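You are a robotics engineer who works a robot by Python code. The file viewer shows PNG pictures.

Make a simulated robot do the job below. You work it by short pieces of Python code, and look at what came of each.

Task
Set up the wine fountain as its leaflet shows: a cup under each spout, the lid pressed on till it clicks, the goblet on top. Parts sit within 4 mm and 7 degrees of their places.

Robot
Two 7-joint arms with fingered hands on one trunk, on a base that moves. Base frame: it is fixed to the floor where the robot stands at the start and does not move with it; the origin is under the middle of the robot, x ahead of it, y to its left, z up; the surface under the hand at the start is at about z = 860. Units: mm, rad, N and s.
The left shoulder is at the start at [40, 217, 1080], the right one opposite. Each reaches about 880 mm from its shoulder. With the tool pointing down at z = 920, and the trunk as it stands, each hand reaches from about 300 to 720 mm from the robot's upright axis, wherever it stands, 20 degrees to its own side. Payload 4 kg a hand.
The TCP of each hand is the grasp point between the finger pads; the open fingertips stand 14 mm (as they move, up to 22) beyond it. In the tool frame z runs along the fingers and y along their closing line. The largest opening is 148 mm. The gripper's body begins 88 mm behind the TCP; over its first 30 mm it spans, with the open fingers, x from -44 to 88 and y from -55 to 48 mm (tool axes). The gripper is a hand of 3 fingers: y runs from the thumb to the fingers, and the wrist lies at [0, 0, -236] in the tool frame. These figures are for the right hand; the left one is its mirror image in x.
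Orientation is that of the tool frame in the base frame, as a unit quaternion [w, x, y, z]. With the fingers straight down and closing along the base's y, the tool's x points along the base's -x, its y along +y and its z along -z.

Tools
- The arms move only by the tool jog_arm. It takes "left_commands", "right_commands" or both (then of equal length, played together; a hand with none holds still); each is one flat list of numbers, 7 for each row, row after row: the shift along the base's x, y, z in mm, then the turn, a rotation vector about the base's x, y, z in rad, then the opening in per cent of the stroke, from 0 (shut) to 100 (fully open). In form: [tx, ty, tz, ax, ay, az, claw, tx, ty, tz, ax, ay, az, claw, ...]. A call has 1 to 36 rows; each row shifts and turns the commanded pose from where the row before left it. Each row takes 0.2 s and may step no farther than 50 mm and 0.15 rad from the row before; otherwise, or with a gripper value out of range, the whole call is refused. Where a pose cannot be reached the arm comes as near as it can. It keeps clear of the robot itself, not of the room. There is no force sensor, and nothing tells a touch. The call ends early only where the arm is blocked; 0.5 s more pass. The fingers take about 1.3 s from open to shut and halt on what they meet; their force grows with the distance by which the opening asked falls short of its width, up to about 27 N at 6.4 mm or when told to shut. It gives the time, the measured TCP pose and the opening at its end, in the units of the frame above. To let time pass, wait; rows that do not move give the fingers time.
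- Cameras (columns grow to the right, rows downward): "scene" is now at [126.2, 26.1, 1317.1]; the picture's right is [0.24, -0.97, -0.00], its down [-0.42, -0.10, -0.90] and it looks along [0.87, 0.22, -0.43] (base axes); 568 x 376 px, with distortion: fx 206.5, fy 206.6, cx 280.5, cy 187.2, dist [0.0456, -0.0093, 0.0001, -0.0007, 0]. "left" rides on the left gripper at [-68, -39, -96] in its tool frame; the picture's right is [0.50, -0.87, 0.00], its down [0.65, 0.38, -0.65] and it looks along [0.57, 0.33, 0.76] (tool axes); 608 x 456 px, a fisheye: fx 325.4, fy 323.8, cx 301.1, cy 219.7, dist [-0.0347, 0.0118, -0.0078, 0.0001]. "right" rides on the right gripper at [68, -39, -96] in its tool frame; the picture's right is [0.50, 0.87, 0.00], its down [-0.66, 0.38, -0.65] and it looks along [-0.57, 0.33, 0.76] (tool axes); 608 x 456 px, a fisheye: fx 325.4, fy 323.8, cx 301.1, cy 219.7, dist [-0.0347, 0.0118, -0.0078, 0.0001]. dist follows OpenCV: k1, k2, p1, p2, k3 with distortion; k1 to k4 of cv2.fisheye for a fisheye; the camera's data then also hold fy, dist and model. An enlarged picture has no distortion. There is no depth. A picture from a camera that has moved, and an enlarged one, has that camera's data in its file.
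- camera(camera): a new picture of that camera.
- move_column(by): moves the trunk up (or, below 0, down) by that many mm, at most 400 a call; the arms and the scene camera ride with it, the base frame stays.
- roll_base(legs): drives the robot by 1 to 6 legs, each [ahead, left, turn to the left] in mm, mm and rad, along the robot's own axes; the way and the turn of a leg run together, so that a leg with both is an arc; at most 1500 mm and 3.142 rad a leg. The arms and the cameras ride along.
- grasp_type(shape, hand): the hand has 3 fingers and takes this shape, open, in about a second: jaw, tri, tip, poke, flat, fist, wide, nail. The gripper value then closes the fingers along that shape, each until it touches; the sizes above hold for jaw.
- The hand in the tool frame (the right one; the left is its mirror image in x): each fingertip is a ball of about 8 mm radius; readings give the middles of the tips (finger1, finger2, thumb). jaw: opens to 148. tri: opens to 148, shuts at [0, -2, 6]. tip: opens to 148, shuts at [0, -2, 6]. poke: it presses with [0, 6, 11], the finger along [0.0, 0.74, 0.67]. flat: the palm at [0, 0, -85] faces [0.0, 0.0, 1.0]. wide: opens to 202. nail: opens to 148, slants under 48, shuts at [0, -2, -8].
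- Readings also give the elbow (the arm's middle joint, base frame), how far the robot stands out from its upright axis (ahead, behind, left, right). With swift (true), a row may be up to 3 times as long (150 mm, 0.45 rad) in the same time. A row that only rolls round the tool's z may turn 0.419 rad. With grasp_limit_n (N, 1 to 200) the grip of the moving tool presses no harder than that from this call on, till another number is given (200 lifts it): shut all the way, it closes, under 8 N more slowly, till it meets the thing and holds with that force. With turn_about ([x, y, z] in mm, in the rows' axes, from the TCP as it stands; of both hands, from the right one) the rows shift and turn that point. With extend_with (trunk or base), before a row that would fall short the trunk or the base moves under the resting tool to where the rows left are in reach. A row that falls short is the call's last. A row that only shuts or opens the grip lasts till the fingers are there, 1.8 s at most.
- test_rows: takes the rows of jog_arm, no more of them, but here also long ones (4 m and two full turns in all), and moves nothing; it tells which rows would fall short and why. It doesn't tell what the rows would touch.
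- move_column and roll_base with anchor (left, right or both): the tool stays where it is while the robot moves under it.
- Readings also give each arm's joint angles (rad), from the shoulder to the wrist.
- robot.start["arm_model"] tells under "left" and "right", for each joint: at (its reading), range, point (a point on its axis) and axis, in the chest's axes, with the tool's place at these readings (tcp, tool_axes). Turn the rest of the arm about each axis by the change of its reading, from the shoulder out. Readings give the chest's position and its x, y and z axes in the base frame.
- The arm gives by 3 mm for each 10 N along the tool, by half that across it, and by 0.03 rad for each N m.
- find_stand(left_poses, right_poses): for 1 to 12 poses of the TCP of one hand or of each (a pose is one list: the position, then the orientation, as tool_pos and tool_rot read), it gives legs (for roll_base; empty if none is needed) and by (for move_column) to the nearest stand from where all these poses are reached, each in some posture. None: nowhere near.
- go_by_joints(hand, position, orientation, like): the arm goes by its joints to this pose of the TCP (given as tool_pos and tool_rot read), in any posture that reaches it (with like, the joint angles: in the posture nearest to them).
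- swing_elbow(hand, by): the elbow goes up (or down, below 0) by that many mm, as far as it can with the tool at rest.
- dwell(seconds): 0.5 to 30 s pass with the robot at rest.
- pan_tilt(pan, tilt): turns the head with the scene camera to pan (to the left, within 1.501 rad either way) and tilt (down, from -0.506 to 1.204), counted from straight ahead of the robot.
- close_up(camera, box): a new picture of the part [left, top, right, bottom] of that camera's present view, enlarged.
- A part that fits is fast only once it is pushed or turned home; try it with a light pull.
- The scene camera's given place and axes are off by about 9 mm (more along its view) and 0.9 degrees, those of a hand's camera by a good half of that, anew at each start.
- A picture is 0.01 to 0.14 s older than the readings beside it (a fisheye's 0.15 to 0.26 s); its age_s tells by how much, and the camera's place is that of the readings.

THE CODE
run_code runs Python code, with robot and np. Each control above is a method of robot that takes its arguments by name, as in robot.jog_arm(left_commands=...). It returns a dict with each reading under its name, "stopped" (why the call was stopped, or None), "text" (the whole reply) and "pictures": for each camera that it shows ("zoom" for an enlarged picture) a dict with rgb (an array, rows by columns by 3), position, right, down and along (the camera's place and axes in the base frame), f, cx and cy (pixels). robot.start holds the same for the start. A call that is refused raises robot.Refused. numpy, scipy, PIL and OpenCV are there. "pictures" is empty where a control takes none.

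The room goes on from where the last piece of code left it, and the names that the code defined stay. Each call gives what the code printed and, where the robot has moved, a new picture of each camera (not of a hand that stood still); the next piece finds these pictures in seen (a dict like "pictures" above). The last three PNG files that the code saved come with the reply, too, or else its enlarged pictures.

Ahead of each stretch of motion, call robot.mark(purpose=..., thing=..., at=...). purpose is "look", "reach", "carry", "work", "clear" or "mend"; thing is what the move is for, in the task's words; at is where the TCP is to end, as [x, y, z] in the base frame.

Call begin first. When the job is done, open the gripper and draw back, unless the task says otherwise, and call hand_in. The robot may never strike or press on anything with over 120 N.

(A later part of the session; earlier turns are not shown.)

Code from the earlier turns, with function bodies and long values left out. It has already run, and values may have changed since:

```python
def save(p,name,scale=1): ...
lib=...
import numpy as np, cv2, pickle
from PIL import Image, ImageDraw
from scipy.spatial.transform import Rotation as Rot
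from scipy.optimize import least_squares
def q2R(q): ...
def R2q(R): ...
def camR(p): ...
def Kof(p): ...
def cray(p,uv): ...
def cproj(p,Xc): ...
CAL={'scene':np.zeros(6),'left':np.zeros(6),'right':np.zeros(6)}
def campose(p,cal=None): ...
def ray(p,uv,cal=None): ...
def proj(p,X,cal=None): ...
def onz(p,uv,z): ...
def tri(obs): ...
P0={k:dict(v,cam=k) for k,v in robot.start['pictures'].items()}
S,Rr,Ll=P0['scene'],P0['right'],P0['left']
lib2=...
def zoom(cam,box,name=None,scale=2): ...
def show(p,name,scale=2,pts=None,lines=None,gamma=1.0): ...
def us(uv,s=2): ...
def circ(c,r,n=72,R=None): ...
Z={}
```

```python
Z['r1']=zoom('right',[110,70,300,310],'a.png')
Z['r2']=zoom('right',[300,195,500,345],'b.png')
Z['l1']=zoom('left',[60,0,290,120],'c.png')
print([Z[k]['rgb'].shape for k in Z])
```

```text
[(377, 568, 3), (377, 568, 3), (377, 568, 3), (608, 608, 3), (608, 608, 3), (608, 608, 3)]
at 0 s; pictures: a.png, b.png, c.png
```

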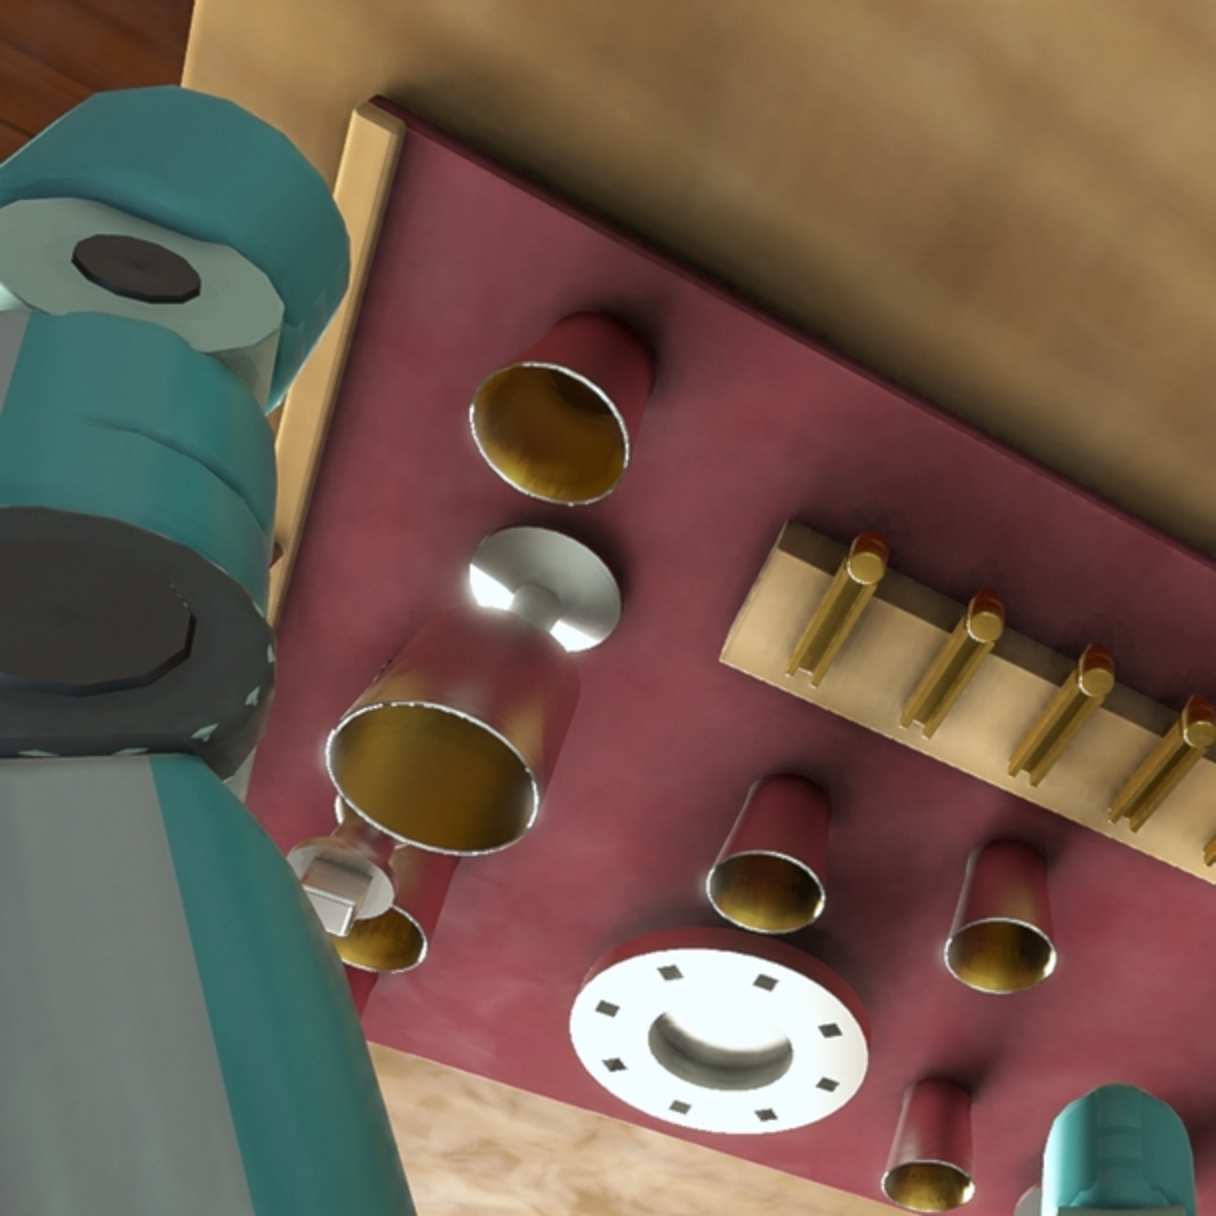

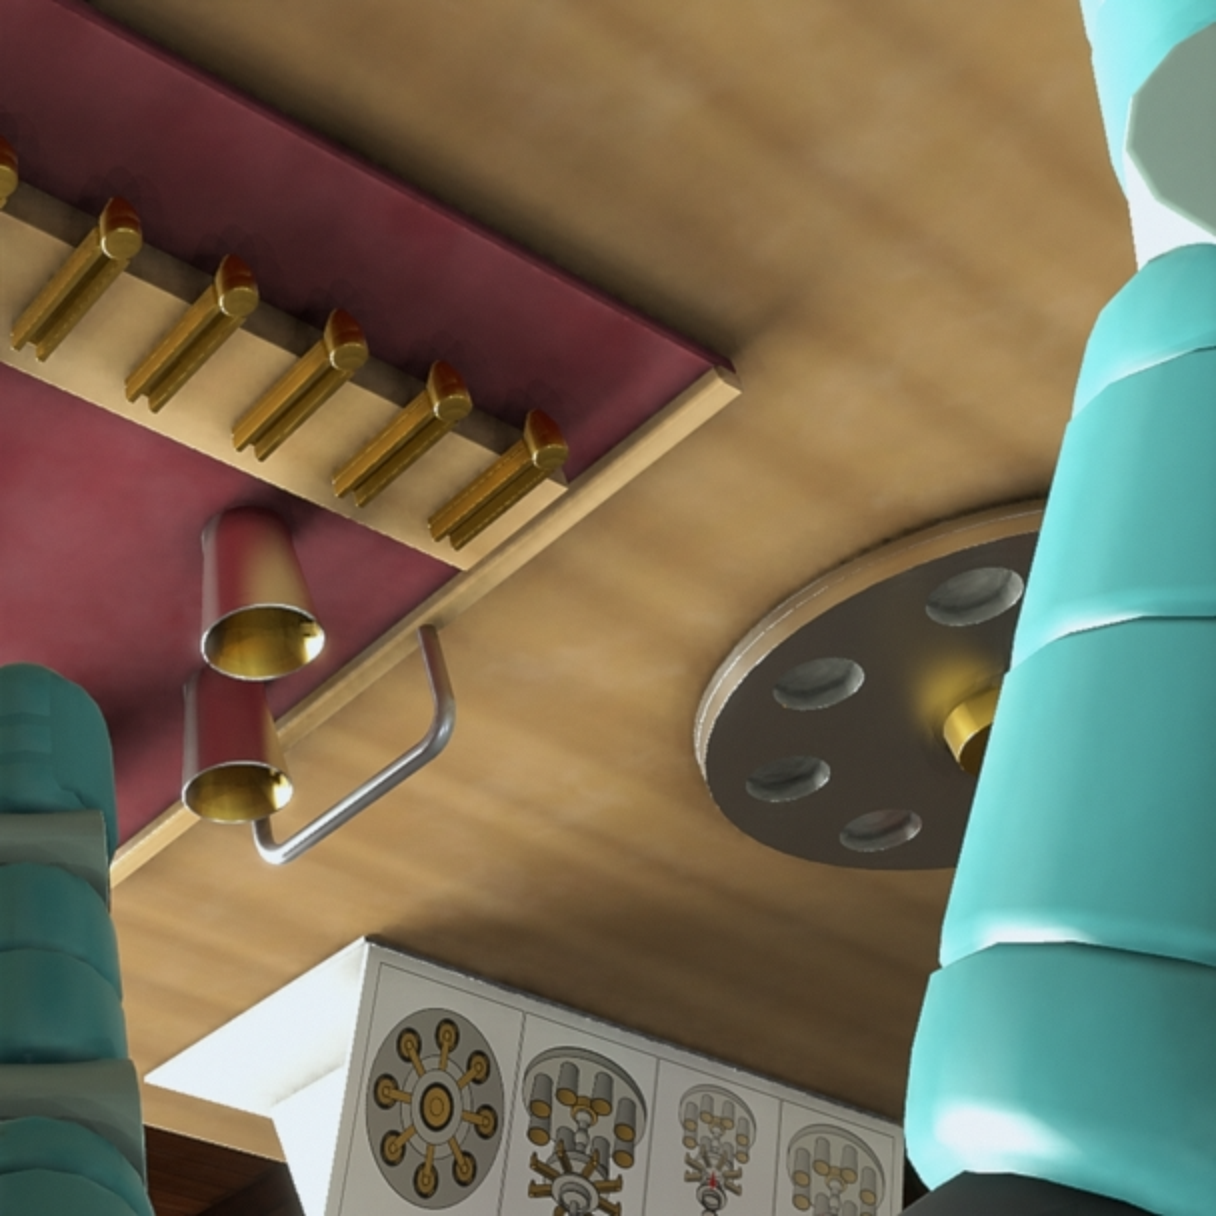

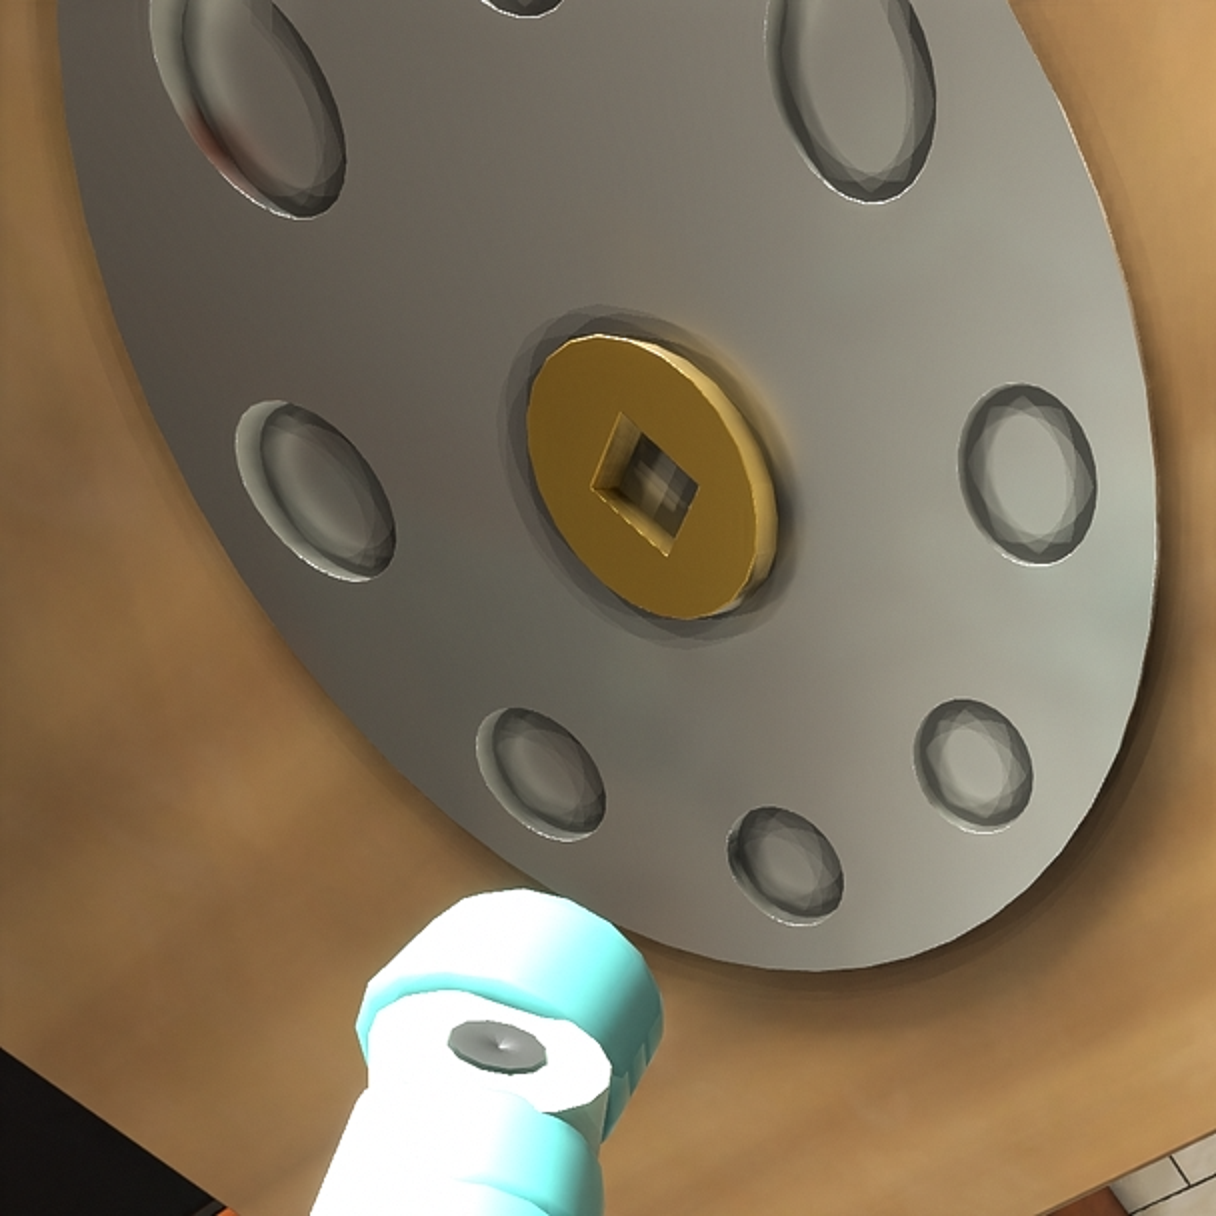

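```python
OBS=[]
def ob(k,name,uv): OBS.append((k,name,us(uv)))
for i,(a,b,c) in enumerate(zip([(1008,278),(1088,271),(1116,234),(1075,192),(996,170),(924,176),(891,208),(923,250)],[(285,190),(349,184),(371,154),(338,121),(275,104),(217,108),(191,134),(217,168)],[(766,983),(670,972),(607,1009),(614,1065),(680,1107),(766,1114),(827,1084),(829,1030)])):
    ob('s1',('ring',i),a);ob('s2',('ring',i),b);ob('r1',('ring',i),c)
for i,a in enumerate([(336,485),(446,503),(561,521),(679,540),(801,561),(927,582),(1058,604)]): ob('s1',('sp',i),a)
for i,a in enumerate([(21,399),(118,415),(219,432),(324,450),(433,469)]): ob('s2',('sp',i+3),a)
for i,a in zip([7,6,5,4],[(866,566),(985,624),(1095,681),(1198,734)]): ob('r1',('sp',i),a)
for i,a in zip([4,3,2,1,0],[(122,242),(237,298),(347,353),(451,404),(549,455)]): ob('r2',('sp',i),a)
for k,n,a in [('s1',0,(286,468)),('s1',1,(325,392)),('s2',2,(490,470)),('s2',3,(470,390)),('r1',2,(779,549)),('r1',3,(721,660)),('r2',1,(461,570)),('r2',0,(568,486))]: ob(k,('rack',n),a)
for k,n,a in [('s1',0,(498,295)),('s1',1,(431,189)),('s1',2,(762,139)),('s1',3,(855,330)),('s2',2,(89,79)),('s2',3,(163,231)),('s2',4,(348,240)),('s2',5,(714,484)),('s2',6,(560,165)),('s2',7,(548,88)),('r1',5,(550,434)),('r1',4,(766,891)),('r1',3,(1000,955)),('r1',2,(928,1186)),('r1',6,(380,938)),('r2',0,(263,641)),('r2',1,(237,792))]: ob(k,('cup',n),a)
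ob('s1',('tab',0),(167,118));ob('r2',('tab',0),(366,937))
# plate holes, counter-clockwise from above
for i,a in enumerate([(738,469),(890,322),(850,203),(670,164),(441,218),(265,346),(259,488),(462,546)]): ob('s3',('pl',i),a)
for i,a in enumerate([(974,596),(818,683),(788,778),(880,830)]): ob('r2',('pl',i),a)
for k,n,uv in OBS:
    if n[0]=='pl': print(k,n,onz(Z[k],uv,878))
for uv in [(316,491),(541,774),(786,866),(972,766),(1027,473)]: print(onz(Z['l1'],us(uv),878))
for uv in [(622,411),(699,483),(668,556),(591,486)]: print(onz(Z['l1'],us(uv),893))
for uv in [(548,276),(613,273),(593,313),(526,316)]: print(onz(Z['s3'],us(uv),893))
```

```text
s3 ('pl', 0) [587.41 379.03 878.  ]
s3 ('pl', 1) [656.03 371.6  878.  ]
s3 ('pl', 2) [708.8  413.76 878.  ]
s3 ('pl', 3) [715.08 480.64 878.  ]
s3 ('pl', 4) [671.02 531.83 878.  ]
s3 ('pl', 5) [602.85 538.84 878.  ]
s3 ('pl', 6) [550.24 497.17 878.  ]
s3 ('pl', 7) [543.61 431.08 878.  ]
r2 ('pl', 0) [593.44 381.37 878.  ]
r2 ('pl', 1) [660.72 373.45 878.  ]
r2 ('pl', 2) [714.39 415.65 878.  ]
r2 ('pl', 3) [723.3  483.18 878.  ]
[679.13 547.78 878.  ]
[611.2  555.65 878.  ]
[557.64 512.99 878.  ]
[550.14 445.5  878.  ]
[593.11 391.48 878.  ]
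[646.73 463.22 893.  ]
[629.3  458.09 893.  ]
[623.73 475.82 893.  ]
[641.76 480.82 893.  ]
[634.2  465.75 893.  ]
[639.99 448.52 893.  ]
[621.67 442.72 893.  ]
[615.92 460.1  893.  ]
at 0 s; pictures: none, as the robot has not moved
```

```python
for i,a in zip([4,5,6,7,0],[(316,491),(541,774),(786,866),(972,766),(1027,473)]): ob('l1',('pl',i),a)
for i,a in enumerate([(622,411),(699,483),(668,556),(591,486)]): ob('l1',('sock',i),a)
for i,a in zip([0,1,2,3],[(613,273),(593,313),(526,316),(548,276)]): ob('s3',('sock',i),a)
def model(v):
    M={}
    for i in range(8):
        a=v[4]-0+i*np.pi/4; M[('ring',i)]=np.array([v[0]+v[3]*np.cos(a),v[1]+v[3]*np.sin(a),v[2]])
        a=v[9]+i*np.pi/4; M[('pl',i)]=np.array([v[5]+v[8]*np.cos(a),v[6]+v[8]*np.sin(a),v[7]])
        M[('sp',i)]=np.array([v[10]+v[13]*i,v[11]+v[14]*i,v[12]])
        M[('cup',i)]=np.array([v[16+2*i],v[17+2*i],v[15]])
    for i in range(4):
        M[('rack',i)]=np.array([v[33+2*i],v[34+2*i],v[32]])
        a=v[43]-i*np.pi/2; M[('sock',i)]=np.array([v[5]+v[42]*np.cos(a),v[6]+v[42]*np.sin(a),v[41]])
    M[('tab',0)]=np.array([v[44],v[45],v[46]])
    return M
v0=[820,-90,905,45,np.radians(170),635,462,878,89,np.radians(-119),580,160,905,0,-43,930]+[704,125,780,160,860,20,700,-20,700,-108,560,-214,800,-230,900,-240]+[890,590,190,650,190,590,-170,650,-170]+[893,13,np.radians(-25),943,374,860]
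v0=np.array(v0,float); nv=len(v0)
def res(x):
    M=model(x[:nv]); cal={'scene':x[nv:nv+6],'left':x[nv+6:nv+12],'right':x[nv+12:nv+18]}
    r=[(proj(Z[k],M[n],cal)[0]-uv)/0.7 for k,n,uv in OBS]
    pr=[cal['scene']/[.009,.009,.009,5,5,7],cal['left']/[.005,.005,.005,3,3,4],cal['right']/[.005,.005,.005,3,3,4],[(x[46]-860)/5]]
    return np.concatenate(r+pr)
s=least_squares(res,np.r_[v0,np.zeros(18)],loss='soft_l1',x_scale='jac')
x=s.x; M0=model(x[:nv]); print(np.sqrt(np.mean(s.fun**2)))
sd=np.sqrt(np.diag(np.linalg.inv(s.jac.T@s.jac)))
print('ring',x[:4],np.degrees(x[4]),'plate',x[5:9],np.degrees(x[9]),'sock',x[41:43],np.degrees(x[43])); print(sd[:16])
for k in M0:
    if k[0] in('sp','cup','rack','tab'): print(k,M0[k])
for i,c in enumerate(['scene','left','right']):
    CAL[c]=x[nv+6*i:nv+6*i+6]; print(c,np.degrees(CAL[c][:3]),CAL[c][3:])
print('lid',onz(Z['s1'],us((555,122)),900),'goblet foot',onz(Z['r1'],us((545,590)),870))
print('column top',tri([(Z['s2'],us((637,157))),(Z['r1'],us((328,912)))]))
print('gob rim',tri([(Z['s2'],us((645,237))),(Z['r1'],us((433,778)))]))
print('tray',tri([(Z['s1'],us((165,600))),(Z['r2'],us((735,372)))]),tri([(Z['s2'],us((947,700))),(Z['r1'],us((372,103)))]))
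for uv in [(42,261),(262,176),(411,188)]: print(onz(S,uv,860))
for uv in [(112,245),(400,105),(600,42)]: print(onz(Ll,uv,860))
```

```text
0.5926040182442646
ring [844.07 -82.42 898.2   50.15] 178.27149416032736 plate [636.24 470.63 873.86  90.1 ] -119.23936108203097 sock [887.68  13.26] -28.83928899995786
[4.15 3.52 3.32 0.48 0.01 3.21 3.8  3.3  0.78 0.   2.82 2.63 3.28 0.19 0.37 3.18]
('sp', 0) [600.11 175.47 895.7 ]
('cup', 0) [706.76 133.61 916.82]
('sp', 1) [598.93 132.69 895.7 ]
('cup', 1) [788.33 180.86 916.82]
('sp', 2) [597.74  89.91 895.7 ]
('cup', 2) [869.07  30.46 916.82]
('sp', 3) [596.56  47.13 895.7 ]
('cup', 3) [711.91 -13.14 916.82]
('sp', 4) [595.38   4.35 895.7 ]
('cup', 4) [ 723.52 -103.34  916.82]
('sp', 5) [594.19 -38.43 895.7 ]
('cup', 5) [ 582.85 -219.84  916.82]
('sp', 6) [593.01 -81.21 895.7 ]
('cup', 6) [ 819.44 -221.19  916.82]
('sp', 7) [ 591.83 -123.99  895.7 ]
('cup', 7) [ 911.25 -238.99  916.82]
('rack', 0) [614.68 200.66 886.99]
('rack', 1) [666.84 198.72 886.99]
('rack', 2) [ 605.19 -149.85  886.99]
('rack', 3) [ 656.2  -151.42  886.99]
('tab', 0) [936.82 375.56 858.09]
scene [ 0.02 -0.44  1.26] [-0.68  4.44  4.43]
left [-0.08 -0.13  0.2 ] [ 0.46 -0.32  0.53]
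right [ 0.31  0.25 -0.08] [ 0.07  2.15 -4.79]
lid [898.05 138.27 900.  ] goblet foot [ 671.51 -212.67  870.  ]
column top (array([ 752.44, -230.78,  963.88]), [0.17378857686447535, 0.17378857686460486])
gob rim (array([ 678.7 , -213.34,  964.38]), [0.9709552204513632, 0.9709552204513303])
tray (array([557.57, 231.05, 866.28]), [0.028214732103849, 0.028214732103821975]) (array([ 542.34, -294.32,  867.1 ]), [0.09884981377405012, 0.09884981377407707])
[421.55 827.79 860.  ]
[1162.23  401.12  860.  ]
[1149.58 -353.29  860.  ]
[420.95 808.1  860.  ]
[399.3  307.62 860.  ]
[380.62 -36.89 860.  ]
at 0 s; pictures: none, as the robot has not moved
```

```python
Z['l2']=zoom('left',[350,30,590,270],'a.png',1.6)
print([onz(Ll,uv,0) for uv in [(392,108),(400,125),(415,152),(440,167),(457,171)]])
print([onz(Ll,uv,200) for uv in [(392,108),(400,125),(415,152),(440,167),(457,171)]])
print('left counter floor',[onz(Ll,uv,0) for uv in [(255,172),(270,190),(252,370)]])
print('left counter top',[onz(Ll,uv,900) for uv in [(265,385),(130,290)]],[onz(S,uv,900) for uv in [(130,140),(130,147),(0,170)]])
Z['s4']=zoom('scene',[0,100,300,376],'b.png',2)
dn=[0,0,1,0]
for nm,ps in [('col',[[752,-231,960],[636,470,980]]),('col only',[[752,-231,960]]),('cup7',[[911,-239,910]]),('lid',[[898,138,895],[636,470,1000]]),('sp',[[620,-124,895],[620,175,895],[636,520,990]])]:
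    for h in ['left','right']:
        try:
            r=robot.find_stand(**{h+'_poses':[list(p)+dn for p in ps]}); print(nm,h,r['text'])
        except Exception as e: print(nm,h,e)
```

```text
[array([ -8.91, 252.85,   0.  ]), array([-95.63, 251.42,   0.  ]), array([-249.95,  236.34,    0.  ]), array([-382.94,  149.48,    0.  ]), array([-446.47,   73.6 ,    0.  ])]
[array([ 86.18, 267.96, 200.  ]), array([ 13.85, 266.77, 200.  ]), array([-114.88,  254.19,  200.  ]), array([-225.8 ,  181.74,  200.  ]), array([-278.8 ,  118.45,  200.  ])]
left counter floor [array([  4.48, 900.64,   0.  ]), array([-111.88,  897.65,    0.  ]), array([-1761.86,  2237.91,     0.  ])]
left counter top [array([-132.39,  861.51,  900.  ]), array([345.07, 825.69, 900.  ])] [array([1656.81, 1816.44,  900.  ]), array([1447.  , 1594.62,  900.  ]), array([ 872.38, 1870.58,  900.  ])]
col left legs: [[75.0, 0.0, 0.0], [0.0, 0.0, -1.047]]
by: 100.0
col right legs: [[75.0, 150.0, 0.0], [0.0, 0.0, 1.047]]
by: 100.0
col only left legs: [[75.0, -150.0, 0.0], [0.0, 0.0, -1.047]]
by: 0.0
col only right legs: [[75.0, 0.0, 0.0], [0.0, 0.0, 1.047]]
by: 0.0
cup7 left legs: [[450.0, -675.0, 0.0]]
by: 0.0
cup7 right legs: [[675.0, -675.0, 0.0], [0.0, 0.0, 1.047]]
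by: 0.0
lid left legs: [[75.0, 150.0, 0.0], [0.0, 0.0, -1.571]]
by: 0.0
lid right legs: [[75.0, 75.0, 0.0], [0.0, 0.0, 1.571]]
by: 0.0
sp left legs: [[75.0, 75.0, 0.0], [0.0, 0.0, -0.524]]
by: 0.0
sp right legs: [[75.0, 225.0, 0.0], [0.0, 0.0, 1.047]]
by: 100.0
at 0 s; pictures: scene, a.png, b.png
```

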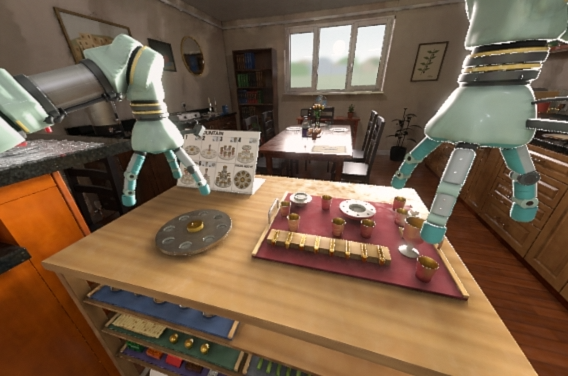

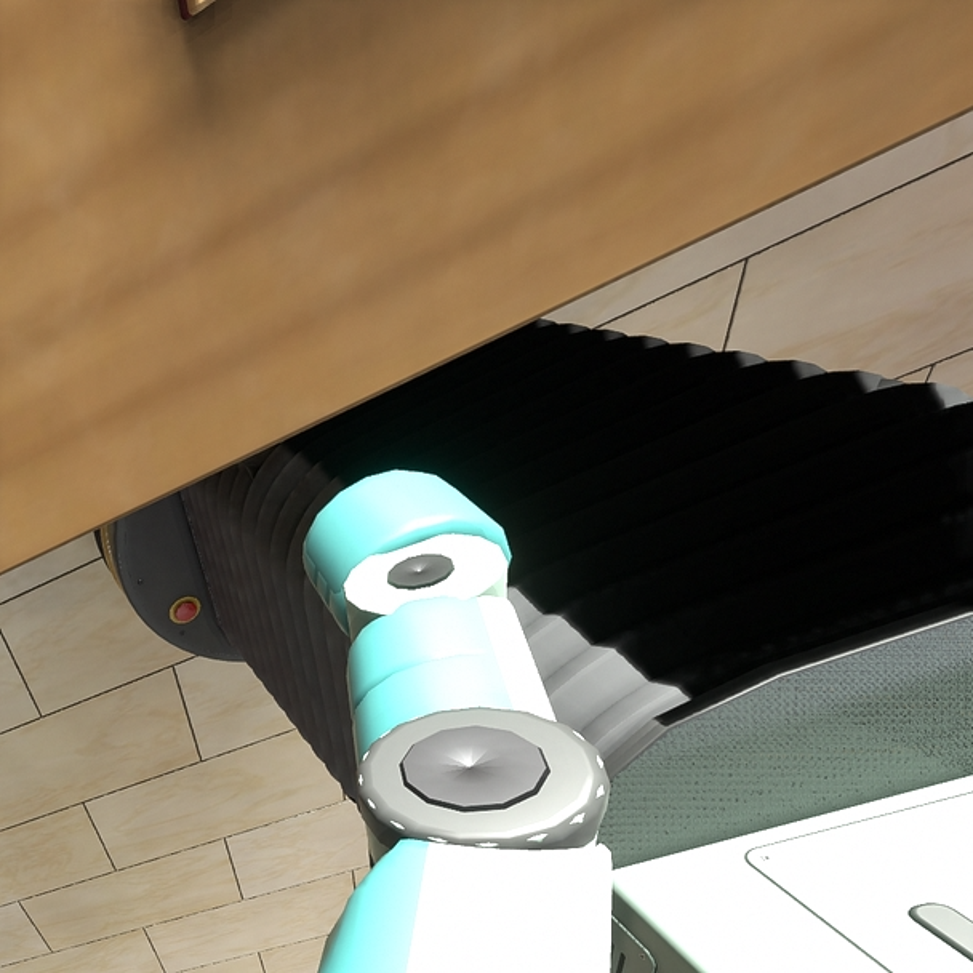

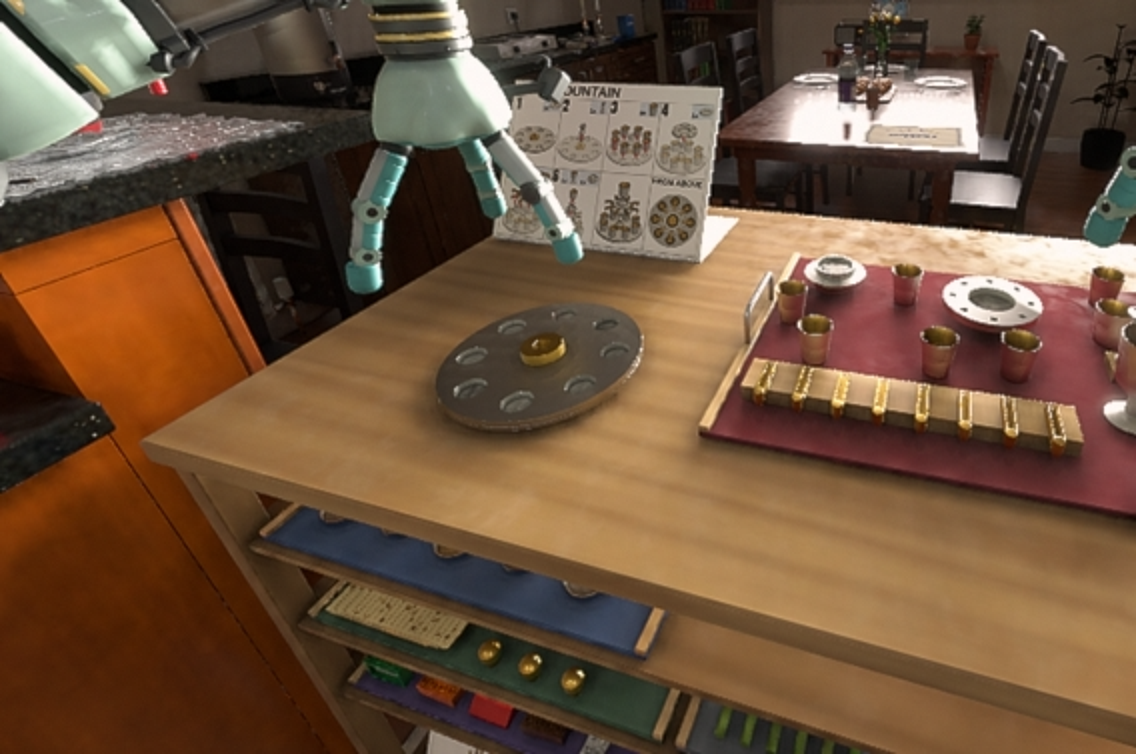

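```python
lib3=r'''
AM=robot.start['arm_model']
def Rz(a): return Rot.from_rotvec([0,0,a]).as_matrix()
RD=np.diag([-1.,1,-1])
def Rdown(yaw_deg): return Rz(np.radians(yaw_deg))@RD
def fk(q,h='right',full=False):
    m=AM[h]; R=np.eye(3); t=np.zeros(3); pts=[];axs=[]
    for i in range(7):
        a=np.array(m['axis'][i]); a=a/np.linalg.norm(a); p=np.array(m['point'][i])
        pts.append(R@p+t); axs.append(R@a)
        Ri=Rot.from_rotvec(a*(q[i]-m['at'][i])).as_matrix(); t=R@(p-Ri@p)+t; R=R@Ri
    P=R@np.array(m['tcp'])+t; T=R@np.array(m['tool_axes']).T
    return (P,T,np.array(pts),np.array(axs)) if full else (P,T)
def ik(P,T,q0,h='right',it=80):
    lo,hi=np.array(AM[h]['range']).T; q=np.array(q0,float)
    for _ in range(it):
        p,t,pts,axs=fk(q,h,True); e=np.r_[(P-p)/300,Rot.from_matrix(T@t.T).as_rotvec()]
        if np.linalg.norm(e)<1e-4: break
        J=np.r_[np.cross(axs,p-pts).T/300,axs.T]
        dq=J.T@np.linalg.solve(J@J.T+1e-3*np.eye(6),e); dq*=min(1,.3/np.abs(dq).max()); q=np.clip(q+dq,lo+.03,hi-.03)
    p,t=fk(q,h); return q,np.linalg.norm(P-p),np.linalg.norm(Rot.from_matrix(T@t.T).as_rotvec())
def tochest(P,T,st):
    R=Rz(st[2]); return R.T@(np.array(P,float)-[st[0]+4,st[1],st[3]]),R.T@T
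'''
open('lib3.py','w').write(lib3); exec(lib3)
q0=np.array(AM['right']['at'])
p,t,pts,axs=fk(q0,'right',True); print(p,pts)
# reach vs elbow
for e in [0.04,0.2,0.4,0.6,0.8]:
    q=q0.copy(); q[3]=e; p,t,pts,axs=fk(q,'right',True); print(e,np.linalg.norm(pts[5]-pts[1]))
tg={'col':(752,-231,950),'colup':(752,-231,1060),'sock':(636,470,950),'c7':(911,-239,905),'c6':(819,-221,905),'c5':(583,-220,905),'c2':(869,30,905),'lid':(898,138,890),'far':(680,549,905),'far2':(723,495,905),'sp0':(620,175,890),'sp7':(620,-124,890),'top':(636,470,1120)}
for st in [(95,170,np.radians(45),1180),(95,150,np.radians(60),1180),(95,100,np.radians(70),1180),(95,150,np.radians(60),1130)]:
    print(st, 'shoulder',Rz(st[2])@np.array([39.4,-217.5,0])+[st[0],st[1],st[3]])
    for k,P in tg.items():
        yaw=np.degrees(np.arctan2(P[1]-50,P[0]-300))
        a,b=tochest(P,Rdown(yaw),st); q,e1,e2=ik(a,b,q0); print('  ',k,q,round(e1,1),round(e2,3))
```

```text
[ 422.8 -132.6   83.8] [[  35.4 -147.4    0.8]
 [  35.4 -217.5    0.8]
 [ 112.1 -268.2   60.4]
 [ 301.1 -359.9  209.2]
 [ 353.6 -297.4  255.4]
 [ 421.3 -133.1  319.5]
 [ 421.7 -133.   264.5]]
0.04 644.0756486886428
0.2 645.8465888720566
0.4 642.3577756667139
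0.6 632.5703287838223
0.8 616.5877173127355
(95, 170, np.float64(0.7853981633974483), 1180) shoulder [ 276.66   44.06 1180.  ]
   col [ 2.28  1.9  -1.88  1.32 -2.78  2.38  1.42] 0.0 0.0
   colup [ 1.64  1.79 -1.19  1.25 -2.83  2.64  1.24] 0.0 0.0
   sock [ 1.59  0.44 -1.6   1.25 -2.15  1.89  1.66] 0.0 0.0
   c7 [ 1.73  1.27 -2.54  0.36 -0.99  1.47  1.2 ] 81.4 0.252
   c6 [ 2.45  1.68 -2.43  0.93 -2.25  1.87  1.54] 0.0 0.0
   c5 [ 1.88  2.34 -1.73  2.   -2.48  2.14  2.05] 0.0 0.0
   c2 [ 1.6   1.23 -1.78  1.02 -1.99  1.71  1.64] 0.0 0.0
   lid [ 1.49  0.9  -1.68  0.64 -2.    1.73  1.41] 0.0 0.0
   far [ 1.51 -0.02 -1.66  0.22 -2.06  1.8   1.11] 2.1 0.005
   far2 [ 1.52  0.22 -1.63  0.53 -2.1   1.8   1.29] 0.0 0.0
   sp0 [ 1.38  1.27 -1.54  2.13 -2.25  1.78  2.3 ] 0.0 0.0
   sp7 [ 1.79  2.1  -1.86  2.08 -2.31  1.87  2.26] 0.0 0.0
   top [ 1.92  0.37 -1.68  1.07 -2.05  2.17  1.41] 0.0 0.0
(95, 150, np.float64(1.0471975511965976), 1180) shoulder [ 303.06   75.37 1180.  ]
   col [ 1.96  2.21 -1.5   1.36 -2.81  2.42  1.34] 0.0 0.0
   colup [ 1.61  2.15 -1.15  1.29 -2.83  2.65  1.18] 0.0 0.0
   sock [ 1.59  0.8  -1.6   1.49 -2.17  1.9   1.8 ] 0.0 0.0
   c7 [ 2.77  1.66 -2.54  0.19 -2.37  1.78  1.09] 22.6 0.059
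   c6 [ 2.19  2.04 -1.71  1.01 -2.82  2.22  1.26] 0.0 0.0
   c5 [ 1.74  2.54 -1.64  2.02 -2.38  2.02  2.03] 64.5 0.156
   c2 [ 2.12  1.64 -2.2   1.2  -2.14  1.8   1.66] 0.0 0.0
   lid [ 1.68  1.33 -1.97  0.96 -1.86  1.61  1.6 ] 0.0 0.0
   far [ 1.52  0.52 -1.62  0.88 -2.12  1.8   1.5 ] 0.0 0.0
   far2 [ 1.52  0.68 -1.62  0.99 -2.12  1.79  1.56] 0.0 0.0
   sp0 [ 1.41  1.62 -1.63  2.27 -2.22  1.68  2.4 ] 0.0 0.0
   sp7 [ 1.79  2.48 -1.75  2.12 -2.4   1.98  2.11] 0.0 0.0
   top [ 1.97  0.72 -1.71  1.33 -2.09  2.21  1.55] 0.0 0.0
(95, 100, np.float64(1.2217304763960306), 1180) shoulder [ 312.86   62.63 1180.  ]
   col [ 1.86  2.41 -1.44  1.45 -2.73  2.38  1.45] 0.0 0.0
   colup [ 1.61  2.34 -1.15  1.38 -2.83  2.68  1.22] 0.0 0.0
   sock [ 1.6   0.93 -1.61  1.47 -2.16  1.9   1.82] 0.0 0.0
   c7 [ 2.18  1.73 -1.5   0.08 -2.83  1.87  0.98] 29.6 0.031
   c6 [ 2.01  2.23 -1.56  1.13 -2.78  2.23  1.34] 0.0 0.0
   c5 [ 1.73  2.54 -1.61  2.17 -2.39  2.04  2.12] 146.1 0.383
   c2 [ 2.28  1.88 -2.07  1.27 -2.53  2.09  1.55] 0.0 0.0
   lid [ 1.93  1.51 -2.2   1.03 -1.9   1.62  1.66] 0.0 0.0
   far [ 1.52  0.65 -1.62  0.85 -2.1   1.79  1.51] 0.0 0.0
   far2 [ 1.52  0.82 -1.63  0.97 -2.1   1.78  1.58] 0.0 0.0
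   sp0 [ 1.45  1.74 -1.69  2.29 -2.21  1.66  2.48] 0.0 0.0
   sp7 [ 1.51  2.54 -1.78  2.18 -2.15  1.61  2.39] 28.3 0.08
   top [ 2.01  0.85 -1.76  1.31 -2.13  2.24  1.55] 0.0 0.0
(95, 150, np.float64(1.0471975511965976), 1130) shoulder [ 303.06   75.37 1130.  ]
   col [ 1.82  2.18 -1.35  1.35 -2.83  2.54  1.27] 0.0 0.0
   colup [ 1.4   2.13 -0.98  1.21 -2.83  2.74  1.08] 0.0 0.0
   sock [ 1.7   0.79 -1.62  1.47 -2.14  2.    1.74] 0.0 0.0
   c7 [ 2.83  1.62 -2.07  0.2  -2.83  1.96  0.99] 41.9 0.155
   c6 [ 2.02  2.   -1.54  1.02 -2.83  2.33  1.2 ] 0.0 0.0
   c5 [ 1.87  2.54 -1.42  2.02 -2.71  2.53  1.69] 50.0 0.119
   c2 [ 2.28  1.65 -2.15  1.21 -2.36  2.06  1.52] 0.0 0.0
   lid [ 1.82  1.35 -1.97  0.98 -2.    1.79  1.54] 0.0 0.0
   far [ 1.61  0.53 -1.65  0.9  -2.11  1.89  1.46] 0.0 0.0
   far2 [ 1.62  0.68 -1.65  1.   -2.12  1.89  1.52] 0.0 0.0
   sp0 [ 1.57  1.63 -1.59  2.29 -2.19  1.89  2.29] 0.0 0.0
   sp7 [ 1.84  2.47 -1.58  2.13 -2.5   2.3   1.93] 0.0 0.0
   top [ 2.08  0.67 -1.77  1.22 -2.08  2.31  1.43] 0.0 0.0
at 0 s; pictures: none, as the robot has not moved
```

```python
Z['r3']=zoom('right',[230,0,470,150],'a.png',1.6)
for uv in [(583,272),(500,170),(400,78),(340,37),(300,8)]: print('r',onz(Rr,uv,858))
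for uv in [(143,441),(500,562),(1040,754)]: print('s',onz(Z['s4'],us(uv),858))
for uv in [(0,572),(486,343),(972,110)]: print('l',onz(Z['l2'],us(uv,1.6),858))
for st in [(95,30,np.radians(58),1170),(100,190,np.radians(50),1170)]:
    print(st, 'shoulder',Rz(st[2])@np.array([39.4,-217.5,0])+[st[0],st[1],st[3]])
    for k,P in dict(tg,h0=(592,391,905),h7=(549,446,905),gob=(675,-213,950),ring=(844,-82,895)).items():
        yaw=np.degrees(np.arctan2(P[1]-50,P[0]-300))
        a,b=tochest(P,Rdown(yaw),st); q,e1,e2=ik(a,b,q0); print('  ',k,round(yaw),q,round(e1,1),round(e2,3))
```

```text
r [420.8  821.68 858.  ]
r [399.45 233.46 858.  ]
r [387.56  -8.3  858.  ]
r [ 385.33 -102.25  858.  ]
r [ 377.84 -161.82  858.  ]
s [420.48 827.19 858.  ]
s [384.61 346.45 858.  ]
s [347.97 -77.52 858.  ]
l [401.75 373.04 858.  ]
l [390.31 135.6  858.  ]
l [384.13 -23.76 858.  ]
(95, 30, np.float64(1.0122909661567112), 1170) shoulder [ 300.33  -51.84 1170.  ]
   col -32 [ 2.09  2.09 -1.67  1.66 -2.82  2.54  1.66] 0.0 0.0
   colup -32 [ 1.65  1.99 -1.18  1.58 -2.83  2.79  1.49] 0.0 0.0
   sock 51 [ 1.61  0.32 -1.64  0.73 -2.12  1.91  1.48] 0.0 0.0
   c7 -25 [ 2.17  1.51 -2.54  0.53 -1.76  1.71  1.48] 0.0 0.0
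   c6 -28 [ 2.25  1.95 -1.94  1.34 -2.66  2.22  1.68] 0.0 0.0
   c5 -44 [ 1.72  2.46 -1.69  2.3  -2.33  2.    2.53] 0.0 0.0
   c2 -2 [ 1.67  1.35 -1.83  1.15 -2.02  1.73  1.88] 0.0 0.0
   lid 8 [ 1.53  0.98 -1.71  0.67 -1.98  1.74  1.58] 0.0 0.0
   far 53 [ 1.55  0.02 -1.98  0.06 -1.63  1.74  1.15] 54.9 0.102
   far2 46 [ 1.54  0.12 -1.99  0.06 -1.65  1.76  1.16] 38.7 0.075
   sp0 21 [ 1.39  1.21 -1.5   2.04 -2.25  1.83  2.46] 0.0 0.0
   sp7 -29 [ 1.63  2.13 -1.77  2.3  -2.25  1.79  2.7 ] 0.0 0.0
   top 51 [ 1.88  0.08 -1.9   0.18 -2.06  2.3   0.94] 2.1 0.005
   h0 49 [ 1.51  0.61 -1.57  1.4  -2.2   1.86  1.92] 0.0 0.0
   h7 58 [ 1.52  0.43 -1.58  1.25 -2.19  1.85  1.8 ] 0.0 0.0
   gob -35 [ 1.97  2.23 -1.61  2.   -2.67  2.5   1.97] 0.0 0.0
   ring -14 [ 1.96  1.64 -2.06  1.34 -2.12  1.77  1.98] 0.0 0.0
(100, 190, np.float64(0.8726646259971648), 1170) shoulder [ 291.94   80.38 1170.  ]
   col -32 [ 2.07  2.01 -1.62  1.29 -2.83  2.43  1.3 ] 0.0 0.0
   colup -32 [ 1.54  1.94 -1.1   1.2  -2.83  2.64  1.13] 0.0 0.0
   sock 51 [ 1.61  0.64 -1.59  1.47 -2.16  1.92  1.75] 0.0 0.0
   c7 -25 [ 1.75  1.39 -2.54  0.28 -1.02  1.55  1.1 ] 88.9 0.271
   c6 -28 [ 2.43  1.84 -2.03  0.91 -2.73  2.16  1.26] 0.0 0.0
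   c5 -44 [ 1.88  2.49 -1.62  1.95 -2.55  2.24  1.85] 0.0 0.0
   c2 -2 [ 1.84  1.42 -2.03  1.12 -1.97  1.7   1.64] 0.0 0.0
   lid 8 [ 1.57  1.14 -1.77  0.87 -1.96  1.7   1.5 ] 0.0 0.0
   far 53 [ 1.54  0.36 -1.62  0.86 -2.12  1.82  1.45] 0.0 0.0
   far2 46 [ 1.54  0.51 -1.62  0.96 -2.13  1.82  1.51] 0.0 0.0
   sp0 21 [ 1.42  1.46 -1.58  2.24 -2.22  1.76  2.31] 0.0 0.0
   sp7 -29 [ 1.84  2.29 -1.77  2.07 -2.41  2.04  2.05] 0.0 0.0
   top 51 [ 1.96  0.56 -1.68  1.29 -2.06  2.21  1.5 ] 0.0 0.0
   h0 49 [ 1.49  0.84 -1.56  1.88 -2.23  1.88  2.02] 0.0 0.0
   h7 58 [ 1.5   0.66 -1.57  1.81 -2.23  1.88  1.98] 0.0 0.0
   gob -35 [ 1.96  2.22 -1.55  1.67 -2.76  2.49  1.49] 0.0 0.0
   ring -14 [ 2.22  1.67 -2.26  1.15 -2.19  1.83  1.61] 0.0 0.0
at 0 s; pictures: a.png
```

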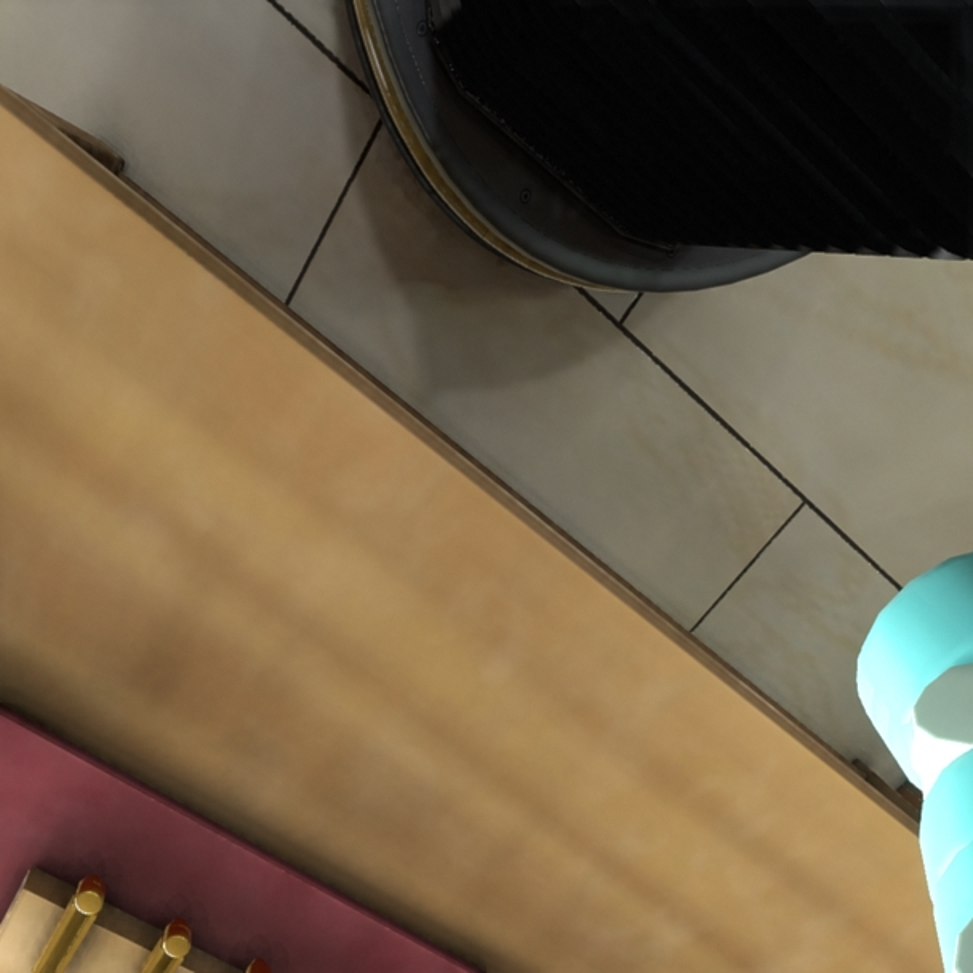

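```python
for z in [30,100,200,280]:
    X=onz(Z['r3'],us([(348,2),(360,70),(385,130),(420,182),(490,248),(580,288),(640,291),(720,281),(805,255)],1.6),z)
    print(z,np.round(X[:,:2]).tolist(),np.hypot(X[:,0],X[:,1]))
for z in [30,100,200,280]:
    X=onz(Z['l2'],us([(97,535),(105,572),(130,615),(180,650),(240,660)],1.6),z)
    print(z,np.round(X[:,:2]).tolist(),np.hypot(X[:,0],X[:,1]))
print(onz(Z['r3'],us([(122,162),(857,760)],1.6),0))
```

```text
30 [[196.0, -177.0], [225.0, -145.0], [246.0, -104.0], [259.0, -55.0], [264.0, 32.0], [243.0, 128.0], [215.0, 181.0], [169.0, 244.0], [113.0, 301.0]] [264.53 268.31 267.34 264.82 265.5  274.63 281.09 297.22 321.68]
100 [[206.0, -177.0], [233.0, -147.0], [253.0, -108.0], [265.0, -62.0], [269.0, 20.0], [250.0, 111.0], [223.0, 161.0], [180.0, 221.0], [128.0, 274.0]] [271.44 275.73 274.98 272.08 270.06 273.38 275.41 284.98 302.41]
200 [[219.0, -177.0], [245.0, -149.0], [262.0, -113.0], [273.0, -71.0], [277.0, 4.0], [260.0, 87.0], [235.0, 133.0], [196.0, 187.0], [148.0, 236.0]] [281.58 286.38 285.91 282.61 277.48 273.73 270.15 270.92 278.37]
280 [[230.0, -176.0], [254.0, -151.0], [270.0, -118.0], [280.0, -79.0], [284.0, -10.0], [267.0, 67.0], [245.0, 110.0], [209.0, 160.0], [164.0, 205.0]] [289.9  294.95 294.66 291.16 284.13 275.81 268.48 262.97 262.75]
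30 [[-10.0, 258.0], [-87.0, 268.0], [-200.0, 254.0], [-332.0, 188.0], [-421.0, 84.0]] [257.84 281.78 323.28 381.36 428.89]
100 [[24.0, 263.0], [-48.0, 273.0], [-155.0, 259.0], [-279.0, 197.0], [-362.0, 99.0]] [263.89 276.77 301.84 341.2  375.35]
200 [[73.0, 270.0], [7.0, 279.0], [-90.0, 267.0], [-202.0, 210.0], [-278.0, 121.0]] [279.81 279.1  281.52 291.79 303.52]
280 [[112.0, 276.0], [52.0, 284.0], [-38.0, 273.0], [-141.0, 221.0], [-211.0, 139.0]] [297.88 288.81 275.59 262.21 252.85]
[[ 387.23 -306.37    0.  ]
 [ 432.63  801.79    0.  ]]
at 0 s; pictures: none, as the robot has not moved
```

```python
robot.mark(purpose='reach',thing='column of the wine fountain',at=[752,-231,950])
r=robot.move_column(by=90)
r=robot.roll_base(legs=[[105,-23,1.01]])
print(r['text'])
r=robot.pan_tilt(pan=-0.78,tilt=0.68)
print(r['text'])
```

```text
clock: 4.9
left_tool_pos: [41.0, 653.8, 1201.5]
left_tool_rot: [0.0, -0.483, 0.875, -0.001]
left_gripper_width: 147.9
left_shape: jaw
left_fingertips: [[-71.5, 41.0, 6.4], [70.9, 41.1, 6.5], [0.4, -82.4, 5.8]]
left_joint angles: [2.327, 0.829, -1.969, 1.3, -2.046, 2.391, -2.037]
left_elbow: [-166.5, 484.4, 1340.7]
right_tool_pos: [440.0, 325.9, 1249.2]
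right_tool_rot: [-0.001, -0.483, 0.876, 0.0]
right_gripper_width: 147.9
right_shape: jaw
right_fingertips: [[71.2, 40.4, 5.6], [-71.3, 40.4, 5.9], [0.4, -81.9, 7.3]]
right_joint angles: [2.231, 0.482, -1.525, 1.539, -1.93, 2.466, 1.791]
right_elbow: [568.0, 97.3, 1377.1]
trunk travel left (down, up): [-340.0, 166.0]
robot x, y, heading: [98.7, 30.6, 1.007]
stands out: [591.0, 276.0, 541.0, 425.0]
chest position: [101.9, 35.4, 1168.0]
chest axes: [[0.5328, 0.8463, -0.0039], [-0.8463, 0.5328, -0.0008], [0.0014, 0.0037, 1.0]]
head pan, tilt: [0.243, 0.443]
clock: 6.6
left_tool_pos: [41.1, 656.6, 1199.9]
left_tool_rot: [0.0, -0.483, 0.875, -0.001]
left_gripper_width: 147.9
left_shape: jaw
left_fingertips: [[-71.5, 41.0, 6.4], [70.9, 41.1, 6.5], [0.4, -82.4, 5.8]]
left_joint angles: [2.325, 0.829, -1.969, 1.299, -2.046, 2.391, -2.039]
left_elbow: [-166.5, 484.4, 1340.7]
right_tool_pos: [441.6, 326.9, 1249.1]
right_tool_rot: [-0.001, -0.483, 0.876, 0.0]
right_gripper_width: 147.9
right_shape: jaw
right_fingertips: [[71.2, 40.4, 5.6], [-71.3, 40.4, 5.9], [0.4, -81.9, 7.3]]
right_joint angles: [2.231, 0.48, -1.525, 1.538, -1.93, 2.466, 1.789]
right_elbow: [565.7, 99.2, 1377.6]
trunk travel left (down, up): [-340.0, 166.0]
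robot x, y, heading: [98.7, 30.5, 1.007]
stands out: [592.0, 276.0, 541.0, 425.0]
chest position: [102.1, 35.8, 1168.0]
chest axes: [[0.533, 0.8461, -0.0043], [-0.8461, 0.533, -0.0009], [0.0016, 0.0041, 1.0]]
head pan, tilt: [-0.78, 0.682]
at 7 s; pictures: scene, right, left
```

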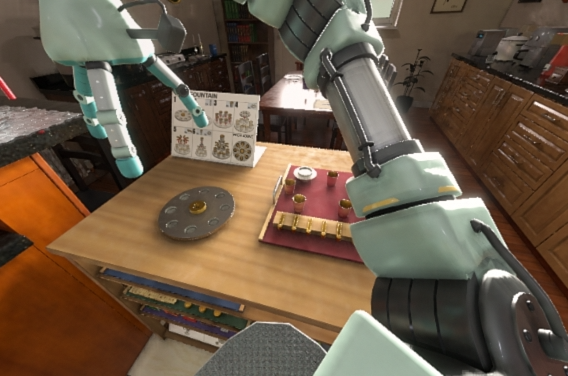

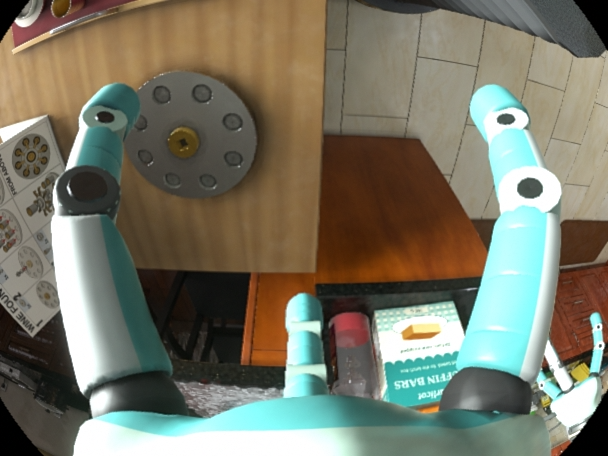

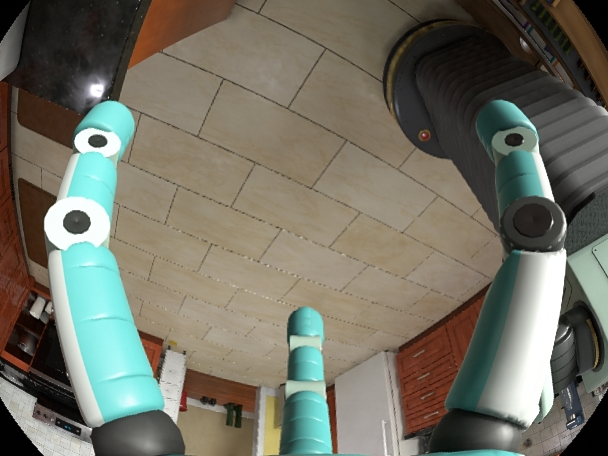

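```python
Z['s5']=zoom('scene',[165,105,260,168],'a.png',2.4)
Z['r4']=zoom('right',[120,62,265,207],'b.png',2)
Z['s6']=zoom('scene',[150,180,245,245],'c.png',2)
for k,v in seen.items(): Z['A_'+k]=dict(v,cam=k)
print({a:b for a,b in Z['r4'].items() if a!='rgb'},{a:b for a,b in seen['right'].items() if a!='rgb'})
```

```text
{'position': array([ 439.3,  249. , 1344.3]), 'right': array([-1.  ,  0.04,  0.  ]), 'down': array([0.03, 0.76, 0.65]), 'along': array([ 0.02,  0.65, -0.76]), 'f': 1025.6, 'cx': 722.4, 'cy': 640.1, 'age_s': 0.217, 'cam': 'right'} {'position': array([ 439.3,  249. , 1344.3]), 'right': array([-1.  ,  0.04,  0.  ]), 'down': array([0.03, 0.76, 0.65]), 'along': array([ 0.02,  0.65, -0.76]), 'f': 325.4, 'cx': 301.1, 'cy': 219.7, 'fy': 323.8, 'dist': array([-0.03,  0.01, -0.01,  0.  ]), 'model': 'fisheye', 'age_s': 0.217}
at 7 s; pictures: a.png, b.png, c.png
```

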